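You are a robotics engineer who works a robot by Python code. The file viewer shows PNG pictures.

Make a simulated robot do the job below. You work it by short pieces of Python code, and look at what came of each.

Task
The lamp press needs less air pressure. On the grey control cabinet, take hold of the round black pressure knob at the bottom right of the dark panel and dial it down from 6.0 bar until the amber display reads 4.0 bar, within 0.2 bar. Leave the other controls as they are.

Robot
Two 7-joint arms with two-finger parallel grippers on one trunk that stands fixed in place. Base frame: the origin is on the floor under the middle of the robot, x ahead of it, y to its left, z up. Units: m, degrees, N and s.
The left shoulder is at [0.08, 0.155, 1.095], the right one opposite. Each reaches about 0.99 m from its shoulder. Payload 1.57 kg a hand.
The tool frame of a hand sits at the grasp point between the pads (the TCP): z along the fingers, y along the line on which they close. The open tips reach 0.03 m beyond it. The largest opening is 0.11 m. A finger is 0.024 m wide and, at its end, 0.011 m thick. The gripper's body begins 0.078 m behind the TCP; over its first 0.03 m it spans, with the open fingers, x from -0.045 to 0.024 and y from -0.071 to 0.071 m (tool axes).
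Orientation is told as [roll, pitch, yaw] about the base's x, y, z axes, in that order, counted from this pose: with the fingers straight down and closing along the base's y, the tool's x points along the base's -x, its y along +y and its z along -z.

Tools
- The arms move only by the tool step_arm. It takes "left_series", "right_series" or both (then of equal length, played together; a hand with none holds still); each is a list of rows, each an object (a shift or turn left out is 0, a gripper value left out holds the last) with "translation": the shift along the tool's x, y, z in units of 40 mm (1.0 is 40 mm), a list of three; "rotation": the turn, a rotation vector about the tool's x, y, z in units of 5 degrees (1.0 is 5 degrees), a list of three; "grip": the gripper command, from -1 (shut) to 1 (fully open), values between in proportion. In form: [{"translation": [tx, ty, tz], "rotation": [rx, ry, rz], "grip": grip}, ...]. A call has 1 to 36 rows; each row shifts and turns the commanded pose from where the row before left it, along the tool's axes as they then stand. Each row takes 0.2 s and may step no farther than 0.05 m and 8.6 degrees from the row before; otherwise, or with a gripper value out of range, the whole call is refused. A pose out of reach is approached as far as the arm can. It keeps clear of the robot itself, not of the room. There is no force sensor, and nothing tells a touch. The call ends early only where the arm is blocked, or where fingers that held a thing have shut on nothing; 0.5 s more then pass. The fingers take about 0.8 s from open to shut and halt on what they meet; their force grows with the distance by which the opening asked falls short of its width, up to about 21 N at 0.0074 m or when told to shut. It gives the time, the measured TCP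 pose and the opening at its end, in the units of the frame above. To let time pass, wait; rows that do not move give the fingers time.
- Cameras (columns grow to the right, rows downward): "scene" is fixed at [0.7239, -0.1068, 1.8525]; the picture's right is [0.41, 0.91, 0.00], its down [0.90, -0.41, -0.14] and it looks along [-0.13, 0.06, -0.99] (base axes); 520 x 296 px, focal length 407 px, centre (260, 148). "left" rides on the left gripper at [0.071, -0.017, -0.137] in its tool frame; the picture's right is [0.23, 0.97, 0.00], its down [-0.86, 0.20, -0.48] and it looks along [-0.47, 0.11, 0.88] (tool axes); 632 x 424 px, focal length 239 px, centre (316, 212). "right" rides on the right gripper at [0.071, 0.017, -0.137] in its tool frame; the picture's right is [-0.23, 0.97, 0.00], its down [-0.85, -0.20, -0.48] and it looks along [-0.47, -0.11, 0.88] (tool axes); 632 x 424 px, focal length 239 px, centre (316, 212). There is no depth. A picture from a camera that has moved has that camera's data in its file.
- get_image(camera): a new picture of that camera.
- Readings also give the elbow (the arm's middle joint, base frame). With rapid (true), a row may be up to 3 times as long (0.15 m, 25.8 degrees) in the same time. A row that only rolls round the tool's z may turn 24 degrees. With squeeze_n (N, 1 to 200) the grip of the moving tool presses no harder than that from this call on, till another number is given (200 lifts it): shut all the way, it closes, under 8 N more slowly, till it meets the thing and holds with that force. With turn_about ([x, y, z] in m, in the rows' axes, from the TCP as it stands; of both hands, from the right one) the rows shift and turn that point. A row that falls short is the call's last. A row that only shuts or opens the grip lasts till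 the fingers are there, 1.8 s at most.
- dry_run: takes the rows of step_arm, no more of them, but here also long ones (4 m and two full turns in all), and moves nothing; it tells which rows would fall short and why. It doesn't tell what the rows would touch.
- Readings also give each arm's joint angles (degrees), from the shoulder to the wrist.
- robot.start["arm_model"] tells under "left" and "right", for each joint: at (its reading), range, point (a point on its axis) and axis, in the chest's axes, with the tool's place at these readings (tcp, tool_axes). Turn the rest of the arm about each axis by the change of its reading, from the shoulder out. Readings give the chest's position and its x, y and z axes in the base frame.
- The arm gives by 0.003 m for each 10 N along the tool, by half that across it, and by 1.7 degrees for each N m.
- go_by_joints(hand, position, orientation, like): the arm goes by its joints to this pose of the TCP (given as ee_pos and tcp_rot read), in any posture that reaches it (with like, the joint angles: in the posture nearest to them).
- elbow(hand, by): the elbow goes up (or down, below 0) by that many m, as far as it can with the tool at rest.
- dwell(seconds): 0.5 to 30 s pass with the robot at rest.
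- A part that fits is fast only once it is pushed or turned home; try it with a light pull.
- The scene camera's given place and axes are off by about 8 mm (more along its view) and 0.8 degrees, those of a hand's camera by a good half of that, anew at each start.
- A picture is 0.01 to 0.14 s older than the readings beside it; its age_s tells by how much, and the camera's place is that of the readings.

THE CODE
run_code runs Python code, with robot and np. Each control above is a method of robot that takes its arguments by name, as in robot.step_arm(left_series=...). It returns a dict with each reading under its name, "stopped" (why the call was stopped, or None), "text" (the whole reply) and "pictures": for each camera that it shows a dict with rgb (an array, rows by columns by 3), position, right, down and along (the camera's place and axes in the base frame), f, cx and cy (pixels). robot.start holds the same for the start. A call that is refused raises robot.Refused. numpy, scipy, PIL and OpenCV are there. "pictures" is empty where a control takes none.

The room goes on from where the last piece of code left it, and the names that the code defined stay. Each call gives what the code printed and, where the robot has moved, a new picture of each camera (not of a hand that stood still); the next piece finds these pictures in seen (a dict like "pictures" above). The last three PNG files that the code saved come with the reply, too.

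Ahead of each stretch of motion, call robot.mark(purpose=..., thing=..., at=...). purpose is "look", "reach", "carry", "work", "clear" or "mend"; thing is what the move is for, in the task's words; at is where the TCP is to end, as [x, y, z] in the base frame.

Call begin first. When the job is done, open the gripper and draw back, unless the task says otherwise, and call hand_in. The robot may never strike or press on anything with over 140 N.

Request:
begin()

```text
The code runs in /workdir/runs/start0.
clock: 0.0
left_ee_pos: [0.5845, 0.1704, 1.1968]
left_tcp_rot: [0.0, 0.0, 0.0]
left_finger_gap: 0.1101
left_joint angles: [-6.1, 17.1, -2.0, 82.4, -8.6, 81.2, 5.6]
left_elbow: [0.2292, 0.1974, 1.4524]
right_ee_pos: [0.5937, -0.2704, 1.238]
right_tcp_rot: [0.1, 0.1, 0.1]
right_finger_gap: 0.1099
right_joint angles: [4.3, 19.1, -2.3, 70.1, -8.3, 89.6, -6.5]
right_elbow: [0.2443, -0.225, 1.4466]
chest position: [0.0849, -0.0001, 1.0945]
chest axes: [[1.0, 0.0, -0.0032], [0.0, 1.0, 0.0002], [0.0032, -0.0002, 1.0]]
at 0 s; pictures: scene, right, left
```

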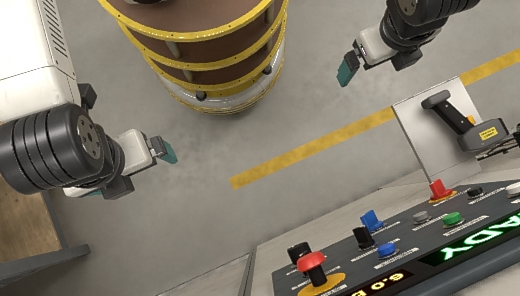

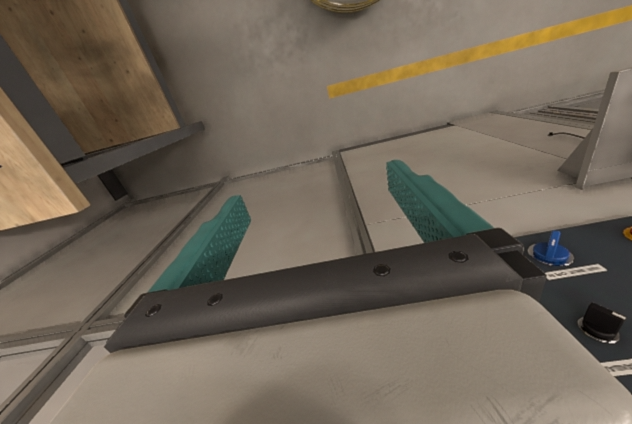

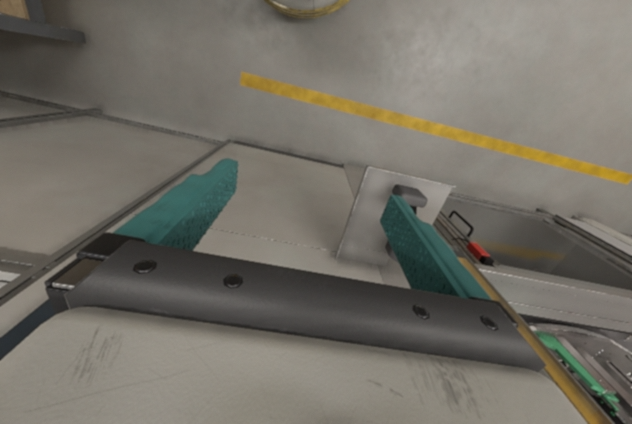

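```python
from PIL import Image
import numpy as np
s=robot.start
print(s.keys())
for k,p in s['pictures'].items():
    print(k,{a:b for a,b in p.items() if a!='rgb'})
print(s['arm_model'])
im=Image.fromarray(s['pictures']['scene']['rgb'])
im.resize((1560,888),Image.LANCZOS).save('scene.png')
im.crop((250,150,520,296)).resize((1620,876),Image.BICUBIC).save('scene_c.png')
Image.fromarray(s['pictures']['right']['rgb']).crop((432,180,632,424)).resize((1000,1220),Image.BICUBIC).save('r_c.png')
```

```text
dict_keys(['stopped', 'text', 'clock', 'left_ee_pos', 'left_tcp_rot', 'left_finger_gap', 'left_joint angles', 'left_elbow', 'right_ee_pos', 'right_tcp_rot', 'right_finger_gap', 'right_joint angles', 'right_elbow', 'chest position', 'chest axes', 'pictures', 'arm_model'])
scene {'position': array([ 0.7239, -0.1068,  1.8525]), 'right': array([0.4111, 0.9116, 0.    ]), 'down': array([ 0.902 , -0.4068, -0.1446]), 'along': array([-0.1318,  0.0595, -0.9895]), 'f': 406.6, 'cx': 260.0, 'cy': 148.0, 'age_s': 0.045}
right {'position': array([ 0.5224, -0.2555,  1.3751]), 'right': array([2.277e-01, 9.737e-01, 4.000e-04]), 'down': array([ 0.854 , -0.1999,  0.4804]), 'along': array([ 0.4679, -0.1091, -0.877 ]), 'f': 238.7, 'cx': 316.0, 'cy': 212.0, 'age_s': 0.037}
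left {'position': array([0.5132, 0.1527, 1.3349]), 'right': array([-0.2292,  0.9734,  0.001 ]), 'down': array([0.8545, 0.2007, 0.4792]), 'along': array([ 0.4662,  0.1106, -0.8777]), 'f': 238.7, 'cx': 316.0, 'cy': 212.0, 'age_s': 0.044}
{'left': {'at': [-6.1, 17.06, -2.03, 82.38, -8.64, 81.19, 5.56], 'range': [[-129.0, 129.0], [-84.0, 118.0], [-147.0, 147.0], [2.0, 147.0], [-164.0, 164.0], [-115.0, 115.0], [-172.0, 172.0]], 'point': [[-0.003, 0.1313, -0.1477], [-0.0035, 0.1552, 0.0003], [0.0305, 0.1695, 0.1121], [0.1465, 0.1986, 0.3622], [0.2622, 0.1933, 0.3834], [0.4951, 0.1708, 0.3485], [0.4955, 0.1707, 0.2785]], 'axis': [[-0.0032, 0.1595, 0.9872], [0.1068, 0.9816, -0.1583], [-0.2887, -0.1217, -0.9496], [0.0731, 0.9862, -0.1486], [-0.9845, 0.0952, 0.1475], [0.0962, 0.9954, -0.0001], [-0.0057, 0.0006, 1.0]], 'slides': [False, False, False, False, False, False, False], 'tcp': [0.4964, 0.1706, 0.1055], 'tool_axes': [[-1.0, -0.0007, -0.0057], [-0.0007, 1.0, -0.0006], [0.0057, -0.0006, -1.0]]}, 'right': {'at': [4.32, 19.15, -2.3, 70.06, -8.34, 89.64, -6.53], 'range': [[-129.0, 129.0], [-84.0, 118.0], [-147.0, 147.0], [2.0, 147.0], [-164.0, 164.0], [-115.0, 115.0], [-172.0, 172.0]], 'point': [[-0.003, -0.1309, -0.1477], [-0.0035, -0.1548, 0.0004], [0.0346, -0.1753, 0.1098], [0.1598, -0.2255, 0.352], [0.2698, -0.2437, 0.39], [0.5047, -0.2706, 0.3898], [0.5051, -0.2706, 0.3198]], 'axis': [[0.0032, 0.1591, -0.9872], [0.0748, 0.9845, 0.1589], [0.3241, -0.1747, 0.9297], [0.1126, 0.9829, 0.1454], [0.9935, -0.1137, -0.0009], [0.1137, 0.9935, 0.0005], [0.0055, -0.0002, -1.0]], 'slides': [False, False, False, False, False, False, False], 'tcp': [0.5061, -0.2706, 0.1468], 'tool_axes': [[-1.0, 0.0, -0.0055], [0.0, 1.0, -0.0002], [0.0055, -0.0002, -1.0]]}}
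at 0 s; pictures: scene.png, scene_c.png, r_c.png
```

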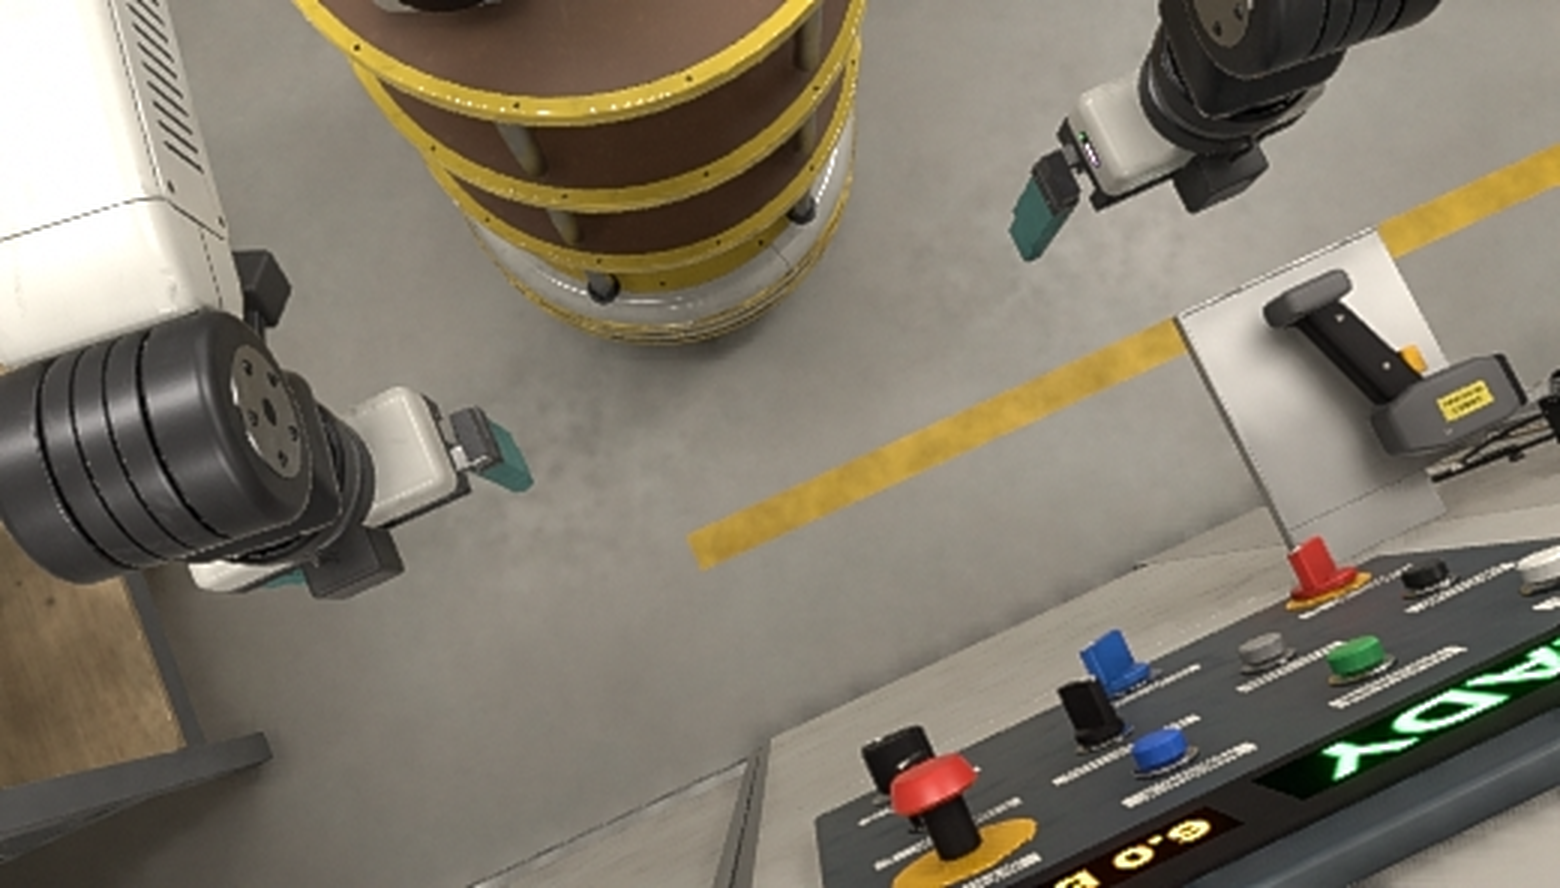

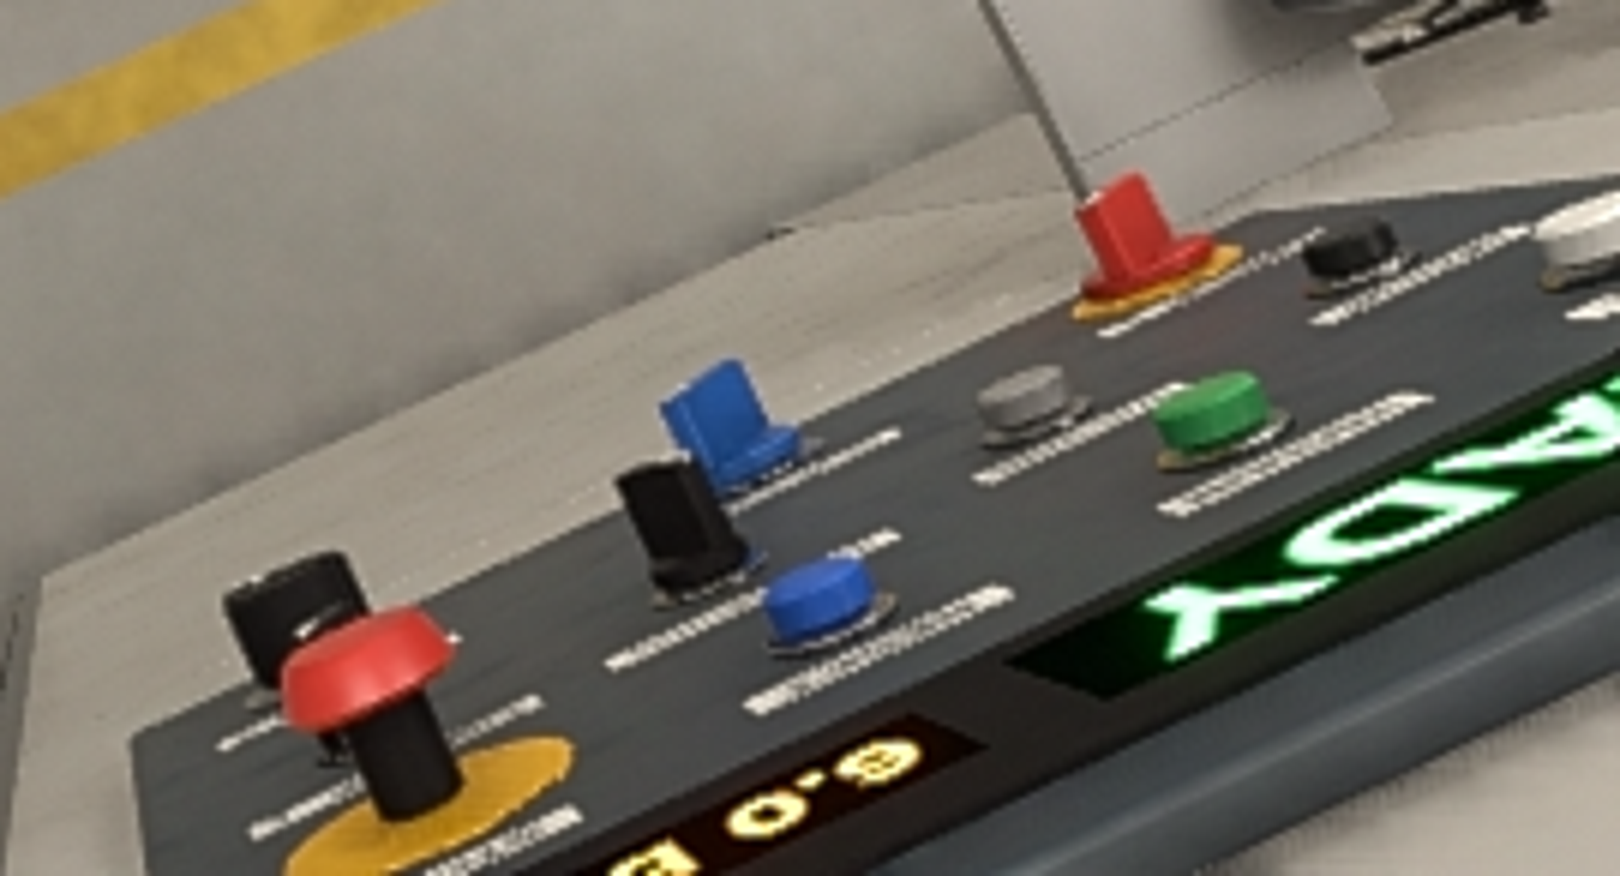

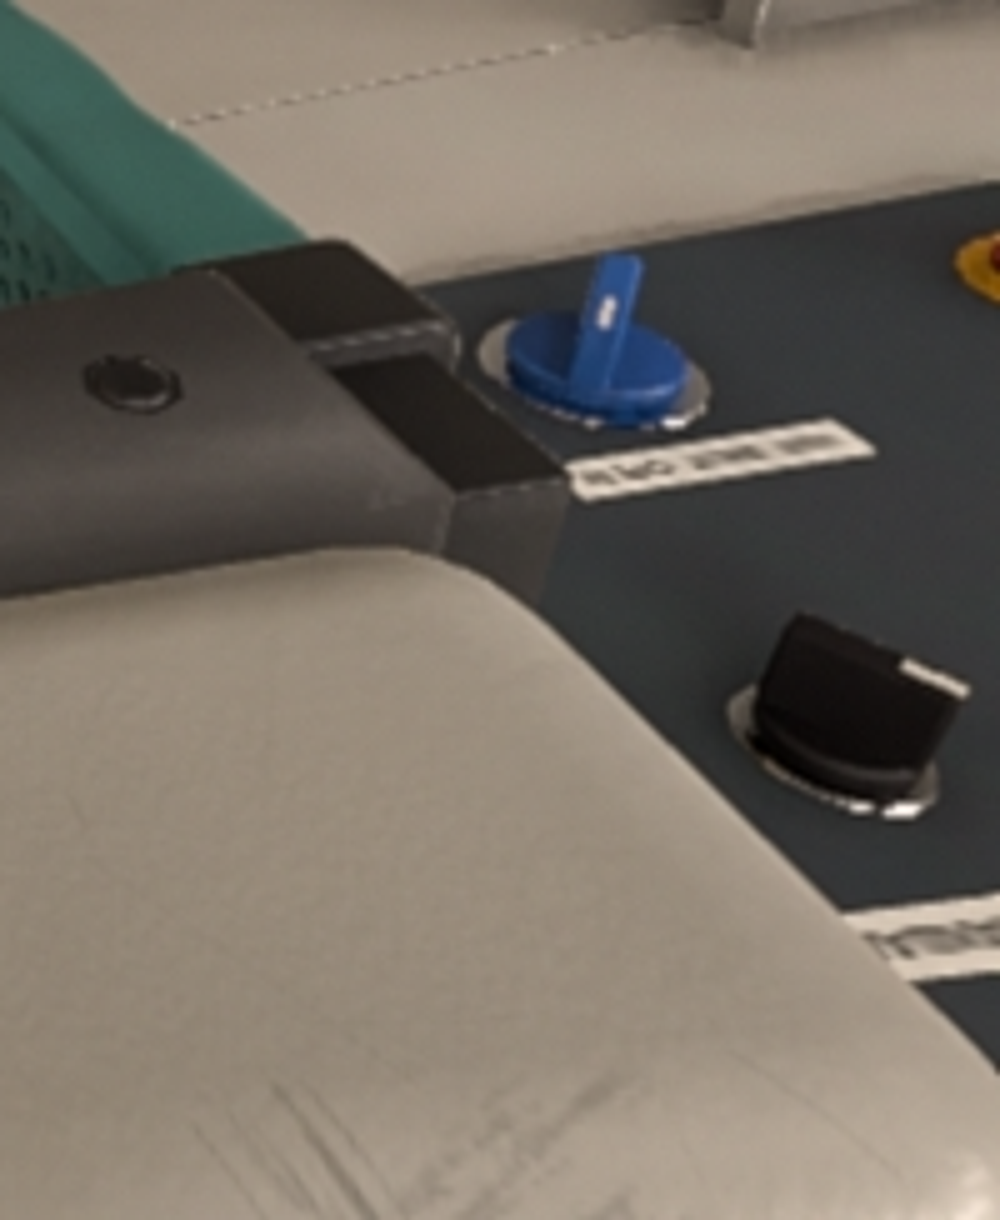

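```python
def ray(p,u,v):
    d=np.array(p['along'])+np.array(p['right'])*(u-p['cx'])/p['f']+np.array(p['down'])*(v-p['cy'])/p['f']
    return np.array(p['position']),d/np.linalg.norm(d)
def tri(*rs):
    A=np.zeros((3,3));b=np.zeros(3)
    for o,d in rs:
        M=np.eye(3)-np.outer(d,d);A+=M;b+=M@o
    x=np.linalg.solve(A,b)
    return x,[float(np.linalg.norm(np.cross(x-o,d))) for o,d in rs]
def proj(p,X):
    d=np.array(X)-p['position'];z=d@p['along']
    return np.array([p['cx']+p['f']*(d@p['right'])/z,p['cy']+p['f']*(d@p['down'])/z])
def onpl(r,p0,n):
    o,d=r;n=np.array(n,float);return o+d*((np.array(p0)-o)@n)/(d@n)
S=s['pictures']['scene'];R=s['pictures']['right'];L=s['pictures']['left']
print('blue',tri(ray(S,375.8,227.5),ray(R,551,255)))
print('black',tri(ray(S,367.5,246.7),ray(R,599,331)))
print('tape corner',tri(ray(S,229.5,179.5),ray(R,327,86)))
print('shelf corner',tri(ray(S,392,106),ray(R,611,71),ray(L,367,167)))
print('shelf corner back',tri(ray(S,431,182),ray(R,581,187),ray(L,336,258)))
print('shelf corner2',tri(ray(S,459,76.5),ray(L,455,186)))
print('cab floor corner',tri(ray(S,257,246),ray(R,340,151),ray(L,231,141)))
for uv in [(257,246),(380,189),(422,169)]:
    print(onpl(ray(S,*uv),[0,0,0],[0,0,1]))
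```

```text
blue (array([0.85430849, 0.07383734, 1.06114748]), [0.00734274466638018, 0.007342744666380409])
black (array([0.85295623, 0.01932597, 1.19268227]), [0.004804652339264752, 0.004804652339264828])
tape corner (array([ 0.55168864, -0.19355884, -0.07033258]), [0.010941425718740945, 0.010941425718740997])
shelf corner (array([0.63440937, 0.2939053 , 0.85517225]), [0.006847687195005563, 0.0045517453769005995, 0.0060453855315489614])
shelf corner back (array([0.84737673, 0.27707645, 0.89414198]), [0.013979893450539392, 0.014150147892564665, 0.008144359265456792])
shelf corner2 (array([0.63307269, 0.4811019 , 0.86992196]), [0.00032978973480096593, 0.00032978973480106866])
cab floor corner (array([ 0.86368273, -0.19602753,  0.11956196]), [0.01262305821563738, 0.009435704438709511, 0.0034419416293285064])
[ 0.87322395 -0.18867665  0.        ]
[0.87238757 0.42366723 0.        ]
[8.69910711e-01 6.39602479e-01 2.22044605e-16]
at 0 s; pictures: none, as the robot has not moved
```

```python
import cv2
def rect(p,x0,y0=0.5,y1=-0.3,z0=1.6,z1=0.85,res=0.0008):
    ys=np.arange(y0,y1,-res);zs=np.arange(z0,z1,-res)
    Y,Z=np.meshgrid(ys,zs);X=np.full_like(Y,x0)
    d=np.stack([X,Y,Z],-1)-p['position'];z=d@p['along']
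    u=p['cx']+p['f']*(d@p['right'])/z;v=p['cy']+p['f']*(d@p['down'])/z
    u[z<=0]=-1
    out=cv2.remap(p['rgb'],(u-0.5).astype(np.float32),(v-0.5).astype(np.float32),cv2.INTER_CUBIC)
    out=np.ascontiguousarray(out)
    for y in np.arange(np.ceil(y1*10)/10,y0,0.1):
        c=int((y0-y)/res);cv2.line(out,(c,0),(c,12),(255,255,0),1);cv2.putText(out,'%.1f'%y,(c+2,24),0,0.45,(255,255,0))
    for z in np.arange(np.ceil(z1*10)/10,z0,0.1):
        c=int((z0-z)/res);cv2.line(out,(0,c),(12,c),(255,255,0),1);cv2.putText(out,'%.1f'%z,(14,c+4),0,0.45,(255,255,0))
    return out
Image.fromarray(rect(S,0.865)).save('rs.png')
Image.fromarray(rect(R,0.865)).save('rr.png')
c=lambda u,v:(250+u/6,150+v/6)
for n,uv in dict(blue=(755,470),black=(705,582),knobbase=(315,685),estop=(430,815),bluebtn=(830,625),grey=(1035,422),green=(1225,440),red=(1158,283),blkbtn=(1360,272),cornerBR=(133,737),cornerBL=(1260,212)).items():
    print(n,[onpl(ray(S,*c(*uv)),[x,0,0],[1,0,0]).round(3) for x in (0.855,0.865,0.875)])
```

```text
blue [array([0.855, 0.085, 1.036]), array([0.865, 0.099, 0.974]), array([0.875, 0.114, 0.912])]
black [array([0.855, 0.028, 1.169]), array([0.865, 0.038, 1.117]), array([0.875, 0.048, 1.065])]
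knobbase [array([ 0.855, -0.077,  1.052]), array([ 0.865, -0.075,  0.991]), array([ 0.875, -0.072,  0.93 ])]
estop [array([ 0.855, -0.074,  1.276]), array([ 0.865, -0.071,  1.232]), array([ 0.875, -0.069,  1.188])]
bluebtn [array([0.855, 0.029, 1.276]), array([0.865, 0.039, 1.232]), array([0.875, 0.049, 1.188])]
grey [array([0.855, 0.132, 1.163]), array([0.865, 0.15 , 1.11 ]), array([0.875, 0.168, 1.058])]
green [array([0.855, 0.131, 1.277]), array([0.865, 0.149, 1.233]), array([0.875, 0.167, 1.19 ])]
red [array([0.855, 0.233, 1.039]), array([0.865, 0.259, 0.977]), array([0.875, 0.285, 0.915])]
blkbtn [array([0.855, 0.233, 1.166]), array([0.865, 0.259, 1.114]), array([0.875, 0.284, 1.062])]
cornerBR [array([ 0.855, -0.139,  0.992]), array([ 0.865, -0.141,  0.926]), array([ 0.875, -0.143,  0.86 ])]
cornerBL [array([0.855, 0.296, 0.995]), array([0.865, 0.326, 0.929]), array([0.875, 0.357, 0.864])]
at 0 s; pictures: rs.png, rr.png
```

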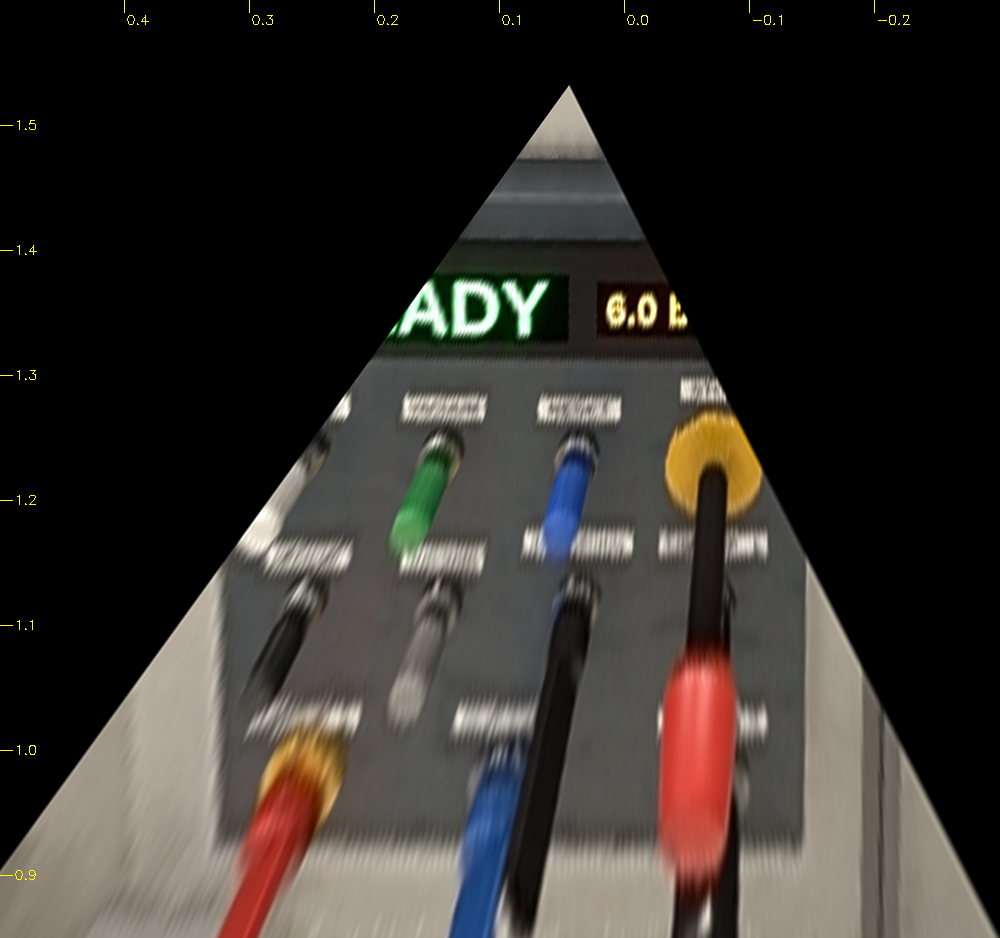

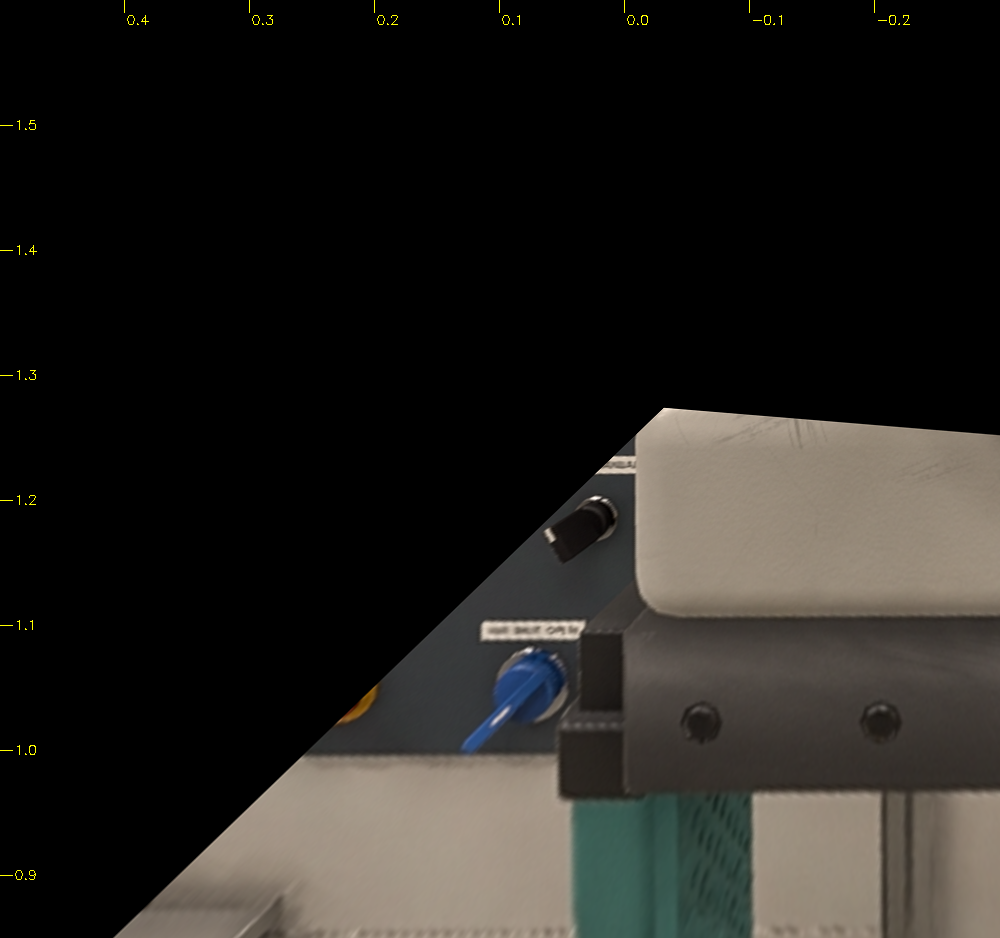

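```python
from scipy.spatial.transform import Rotation as Ro, Slerp
R0=np.diag([-1.,1,-1])
def rotm(rpy): return Ro.from_euler('xyz',rpy,degrees=True).as_matrix()@R0
def pose(r,h='right'): return np.array(r[h+'_ee_pos']),rotm(r[h+'_tcp_rot'])
def rows_from(p,Rm,poses,grips=None):
    rows=[]
    for i,(q,Q) in enumerate(poses):
        row={'translation':(Rm.T@(q-p)/0.04).tolist(),'rotation':(np.degrees(Ro.from_matrix(Rm.T@Q).as_rotvec())/5).tolist()}
        if grips is not None and grips[i] is not None: row['grip']=float(grips[i])
        rows.append(row);p,Rm=q,Q
    return rows
def ease(n):
    t=np.arange(1,n+1)/n;return 0.5*t+0.5*(3*t**2-2*t**3)
def line(p,Rm,q,Q,n):
    sl=Slerp([0,1],Ro.from_matrix([Rm,Q]))
    return [(p+(q-p)*t,sl(min(t,1)).as_matrix()) for t in ease(n)]
g=lambda w:2*w/0.11-1
RF=rotm([0,-90,0]);print(RF.round(2))
p,Rm=pose(s)
pre=np.array([0.72,-0.08,1.06])
ps=line(p,Rm,pre,RF,14)
rows=rows_from(p,Rm,ps,[None]*5+[g(0.075)]*9)
print(robot.dry_run(right_series=rows)['text'])
gp=np.array([0.82,-0.08,1.06])
ps2=ps+[(gp,RF)]+[(gp,RF@Ro.from_euler('z',-a,degrees=True).as_matrix()) for a in (30,60,90,120,150)]
print(robot.dry_run(right_series=rows_from(p,Rm,ps2))['text'])
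```

```text
[[-0.  0.  1.]
 [ 0.  1.  0.]
 [-1.  0. -0.]]
every row is in reach
every row is in reach
at 0 s; pictures: scene
```

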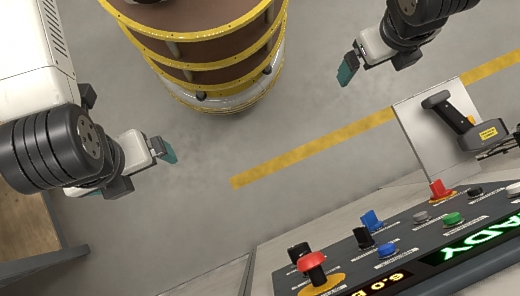

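```python
robot.mark(purpose="reach",thing="round black pressure knob",at=pre.tolist())
r1=robot.step_arm(right_series=rows)
print(r1['text'])
P1=robot.get_image('right')['pictures']['right']
print({a:b for a,b in P1.items() if a!='rgb'})
Image.fromarray(P1['rgb']).resize((1580,1060),Image.BICUBIC).save('r1.png')
```

```text
clock: 4.7
left_ee_pos: [0.5837, 0.1717, 1.1963]
left_tcp_rot: [-0.1, 0.1, 0.0]
left_finger_gap: 0.1101
left_joint angles: [-6.1, 17.1, -2.0, 82.3, -8.6, 81.3, 5.6]
left_elbow: [0.2328, 0.1983, 1.4544]
right_ee_pos: [0.7194, -0.0811, 1.0605]
right_tcp_rot: [-146.7, -89.8, 146.6]
right_finger_gap: 0.075
right_joint angles: [-60.8, 67.3, -66.1, 127.0, 11.9, -64.7, 44.8]
right_elbow: [0.2912, 0.1241, 1.2782]
right joints allow a turn about the tool's z of: [290.0, -280.0]
chest position: [0.0828, 0.0015, 1.0945]
chest axes: [[1.0, 0.0, -0.0032], [0.0, 1.0, -0.0008], [0.0032, 0.0008, 1.0]]
Traceback (most recent call last):
  File "code5", line 5, in <module>
    P1=robot.get_image('right')['pictures']['right']
       ~~~~~~~~~~~~~~~^^^^^^^^^
TypeError: Robot.__getattr__.<locals>.call() takes 0 positional arguments but 1 was given
at 5 s; pictures: scene, right
```

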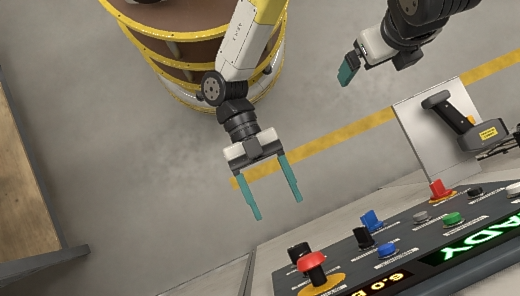

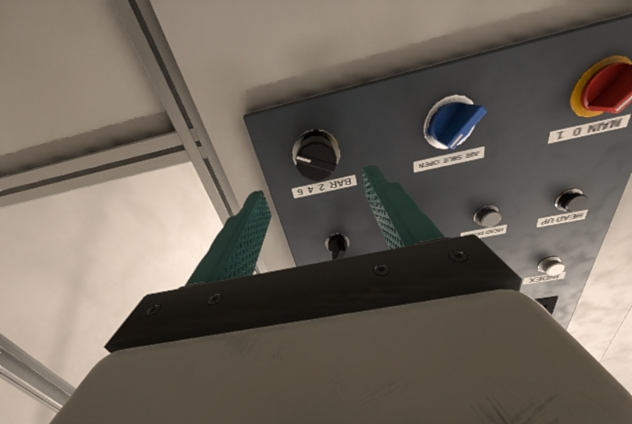

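```python
P1=seen['right'];S1=seen['scene']
print({a:b for a,b in P1.items() if a!='rgb'})
Image.fromarray(P1['rgb']).crop((230,90,400,270)).resize((1360,1440),Image.BICUBIC).save('r1.png')
Image.fromarray(P1['rgb']).crop((400,30,632,270)).resize((1392,1440),Image.BICUBIC).save('r1b.png')
Image.fromarray(rect(P1,0.865)).save('rr1.png')
```

```text
{'position': array([ 0.5819, -0.0643,  0.9896]), 'right': array([0.0037, 0.9741, 0.2264]), 'down': array([-0.4797, -0.197 ,  0.855 ]), 'along': array([ 0.8774, -0.1118,  0.4666]), 'f': 238.7, 'cx': 316.0, 'cy': 212.0, 'age_s': 0.049}
at 5 s; pictures: r1.png, r1b.png, rr1.png
```

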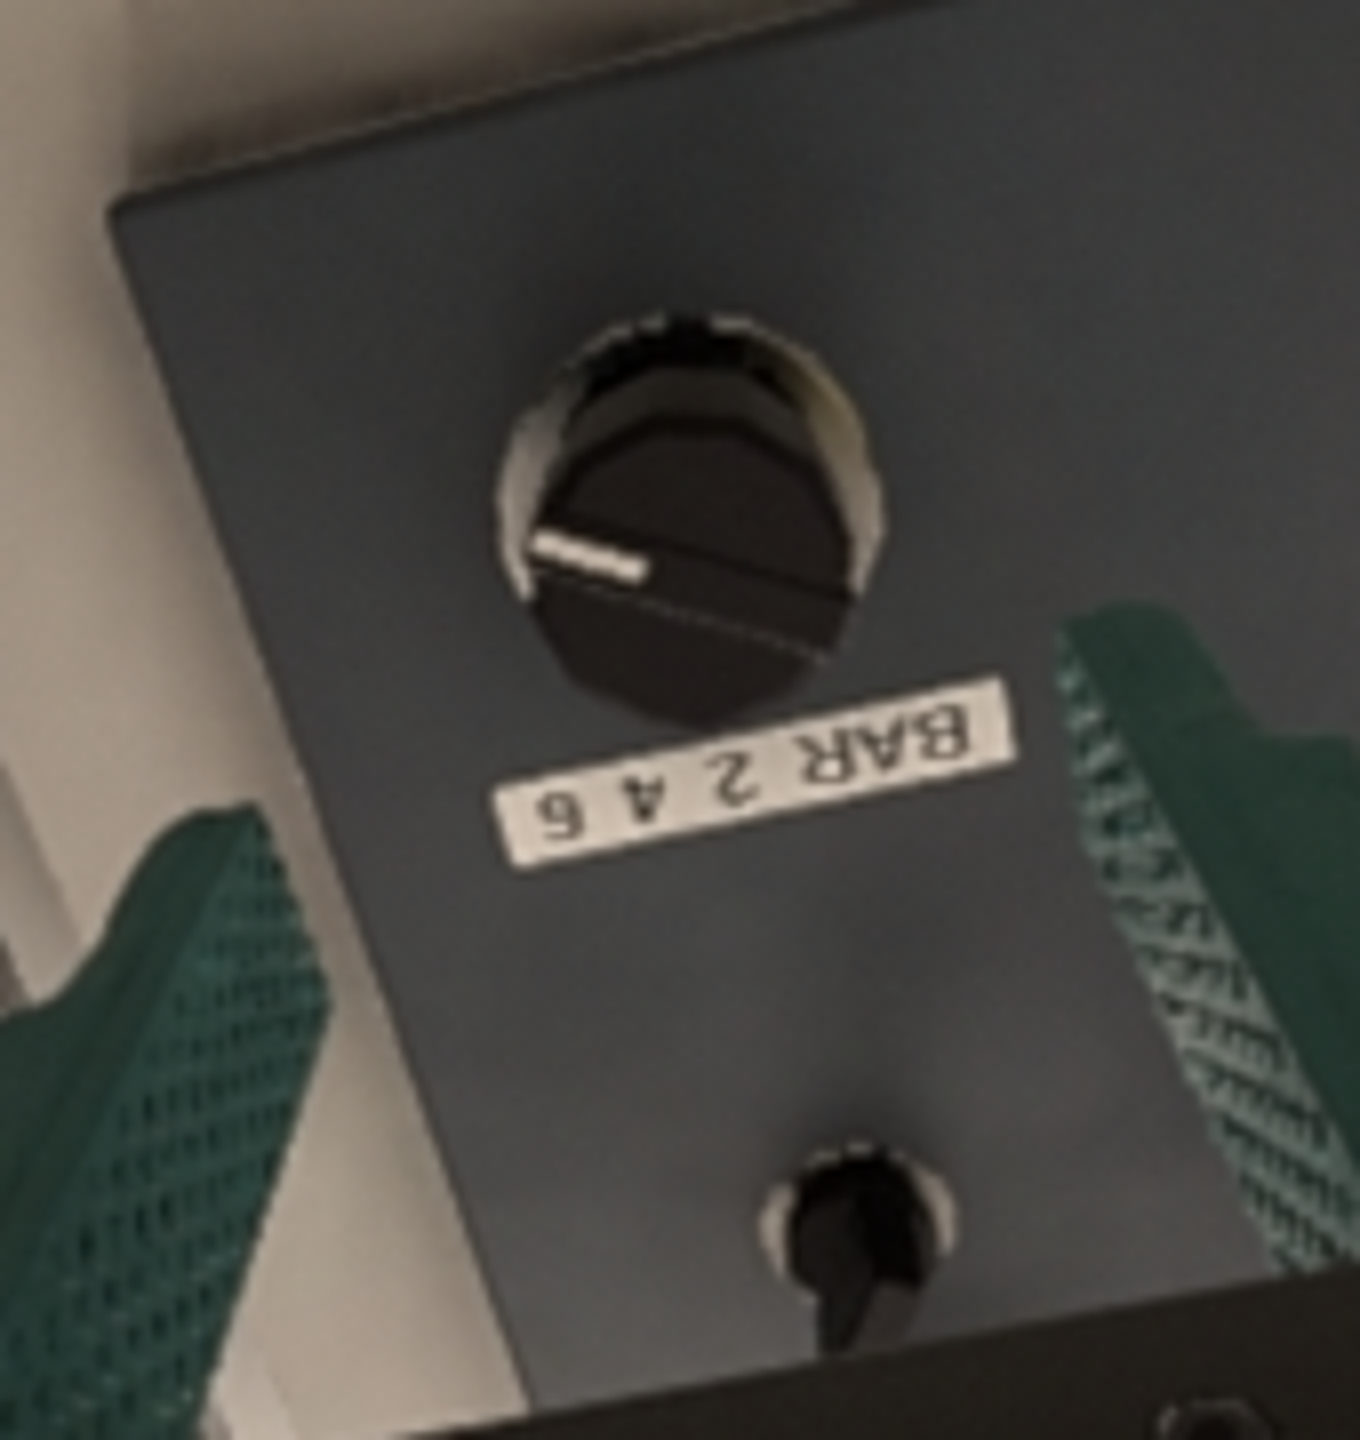

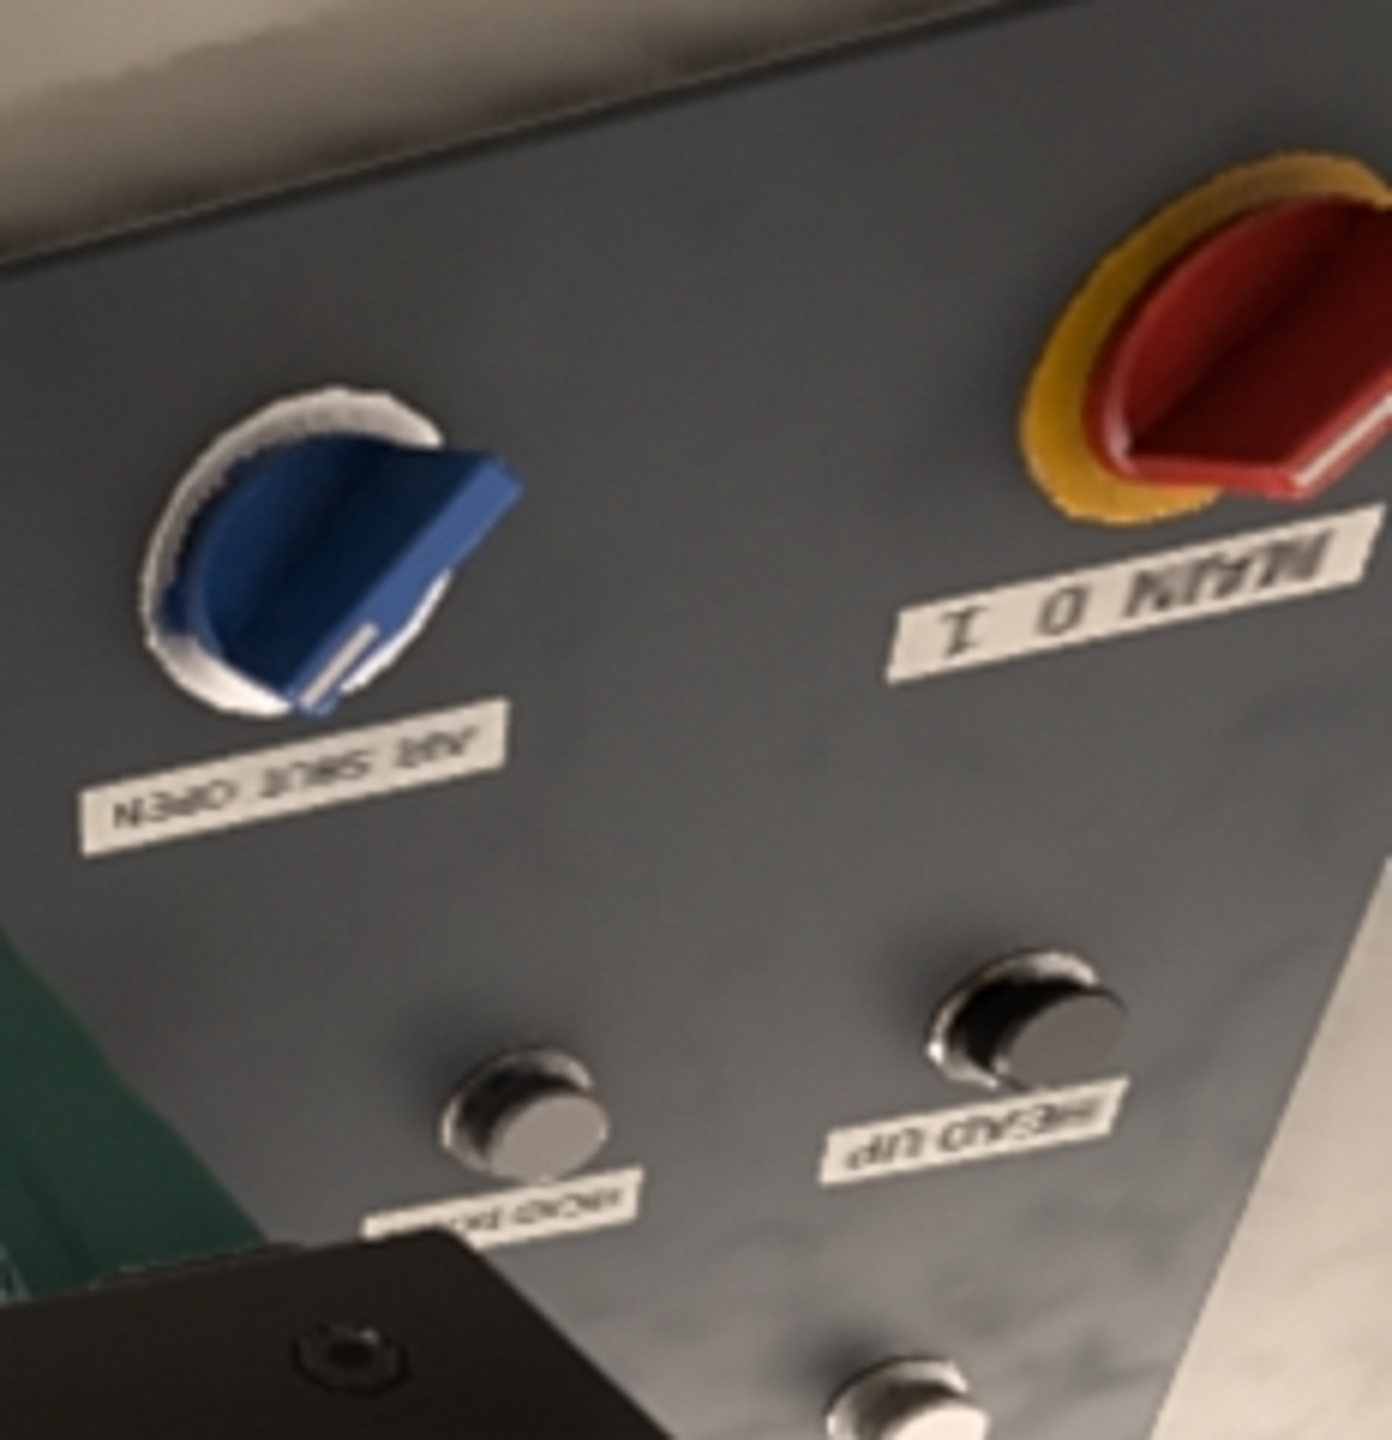

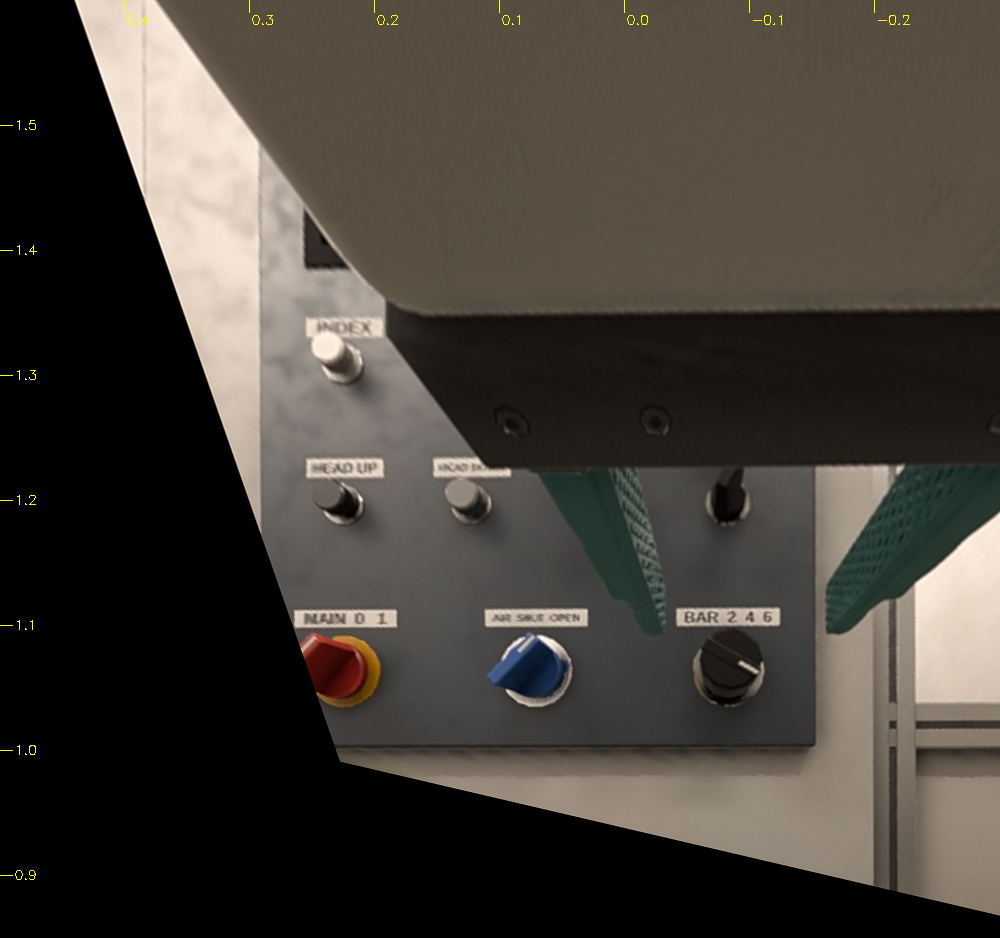

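```python
p1,R1=pose(r1)
print(R1.round(4))
a=lambda u,v:(230+u/8,90+v/8)
b=lambda u,v:(400+u/6,30+v/6)
d=lambda u,v:(432+u/5,180+v/5)
for sy in(-1,1):
    for x in (0.012,0,-0.012):
        print(sy,x,((proj(P1,p1+R1@[x,sy*0.0375,0.03])-[230,90])*8).round(0), proj(R,p+Rm@[x,sy*0.055,0.03]).round(1))
for n,u1,u0 in [('lab lo',(508,697),(833,420)),('lab hi',(506,765),(876,453)),('mark',(340,662),(607,310)),('bezel',(303,552),(594,372)),('end',(510,470),(622,258))]:
    print(n,tri(ray(P1,*b(*u1)),ray(R,*d(*u0))))
print('corner',tri(ray(P1,*a(108,212)),ray(S,*c(133,737))))
print('knob top',tri(ray(P1,*a(690,585)),ray(S,*c(283,575))))
print('knob label r',tri(ray(P1,*a(503,828)),ray(S,*c(218,746))))
Image.fromarray(R['rgb']).crop((180,130,460,290)).resize((1680,960),Image.BICUBIC).save('r0f.png')
im=(np.clip((P1['rgb']/255.)**0.6,0,1)*255).astype(np.uint8)
Image.fromarray(im).crop((180,120,460,290)).resize((1680,1020),Image.BICUBIC).save('r1f.png')
im=(np.clip((S1['rgb']/255.)**0.6,0,1)*255).astype(np.uint8)
Image.fromarray(im).crop((220,160,350,290)).resize((1300,1300),Image.BICUBIC).save('s1f.png')
for sy in(-1,1):
    print((proj(S1,p1+R1@[0,sy*0.0375,0.03])-[220,160])*10)
```

```text
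[[ 0.0029  0.0017  1.    ]
 [-0.0019  1.     -0.0017]
 [-1.     -0.0019  0.0029]]
-1 0.012 [276. 774.] [244.4 191.5]
-1 0 [316. 885.] [250.1 205.1]
-1 -0.012 [354. 990.] [255.4 217.9]
1 0.012 [1066.  598.] [389.8 158.9]
1 0 [1083.  720.] [391.2 174.6]
1 -0.012 [1100.  835.] [392.5 189.2]
lab lo (array([0.85675299, 0.10680434, 1.0956178 ]), [0.0001545228636868904, 0.0001545228636868244])
lab hi (array([0.85729386, 0.10702054, 1.10896223]), [0.0011208067926829278, 0.0011208067926828202])
mark (array([0.82210138, 0.05729414, 1.0698171 ]), [0.0007127093254530689, 0.0007127093254530522])
bezel (array([0.85804344, 0.06850091, 1.06022427]), [0.0003527078752032826, 0.0003527078752033881])
end (array([0.82381446, 0.08193019, 1.04593569]), [0.0011044782921306791, 0.0011044782921305239])
corner (array([ 0.85178266, -0.14252841,  1.00366186]), [0.004640564228847736, 0.004640564228847741])
knob top (array([ 0.81856181, -0.0767135 ,  1.0605331 ]), [0.004668572727823111, 0.004668572727823108])
knob label r (array([ 0.85039772, -0.1163585 ,  1.1005172 ]), [0.003924370134474407, 0.003924370134474404])
[398.1826666  622.09850092]
[753.02833916 460.25780427]
at 5 s; pictures: r0f.png, r1f.png, s1f.png
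```

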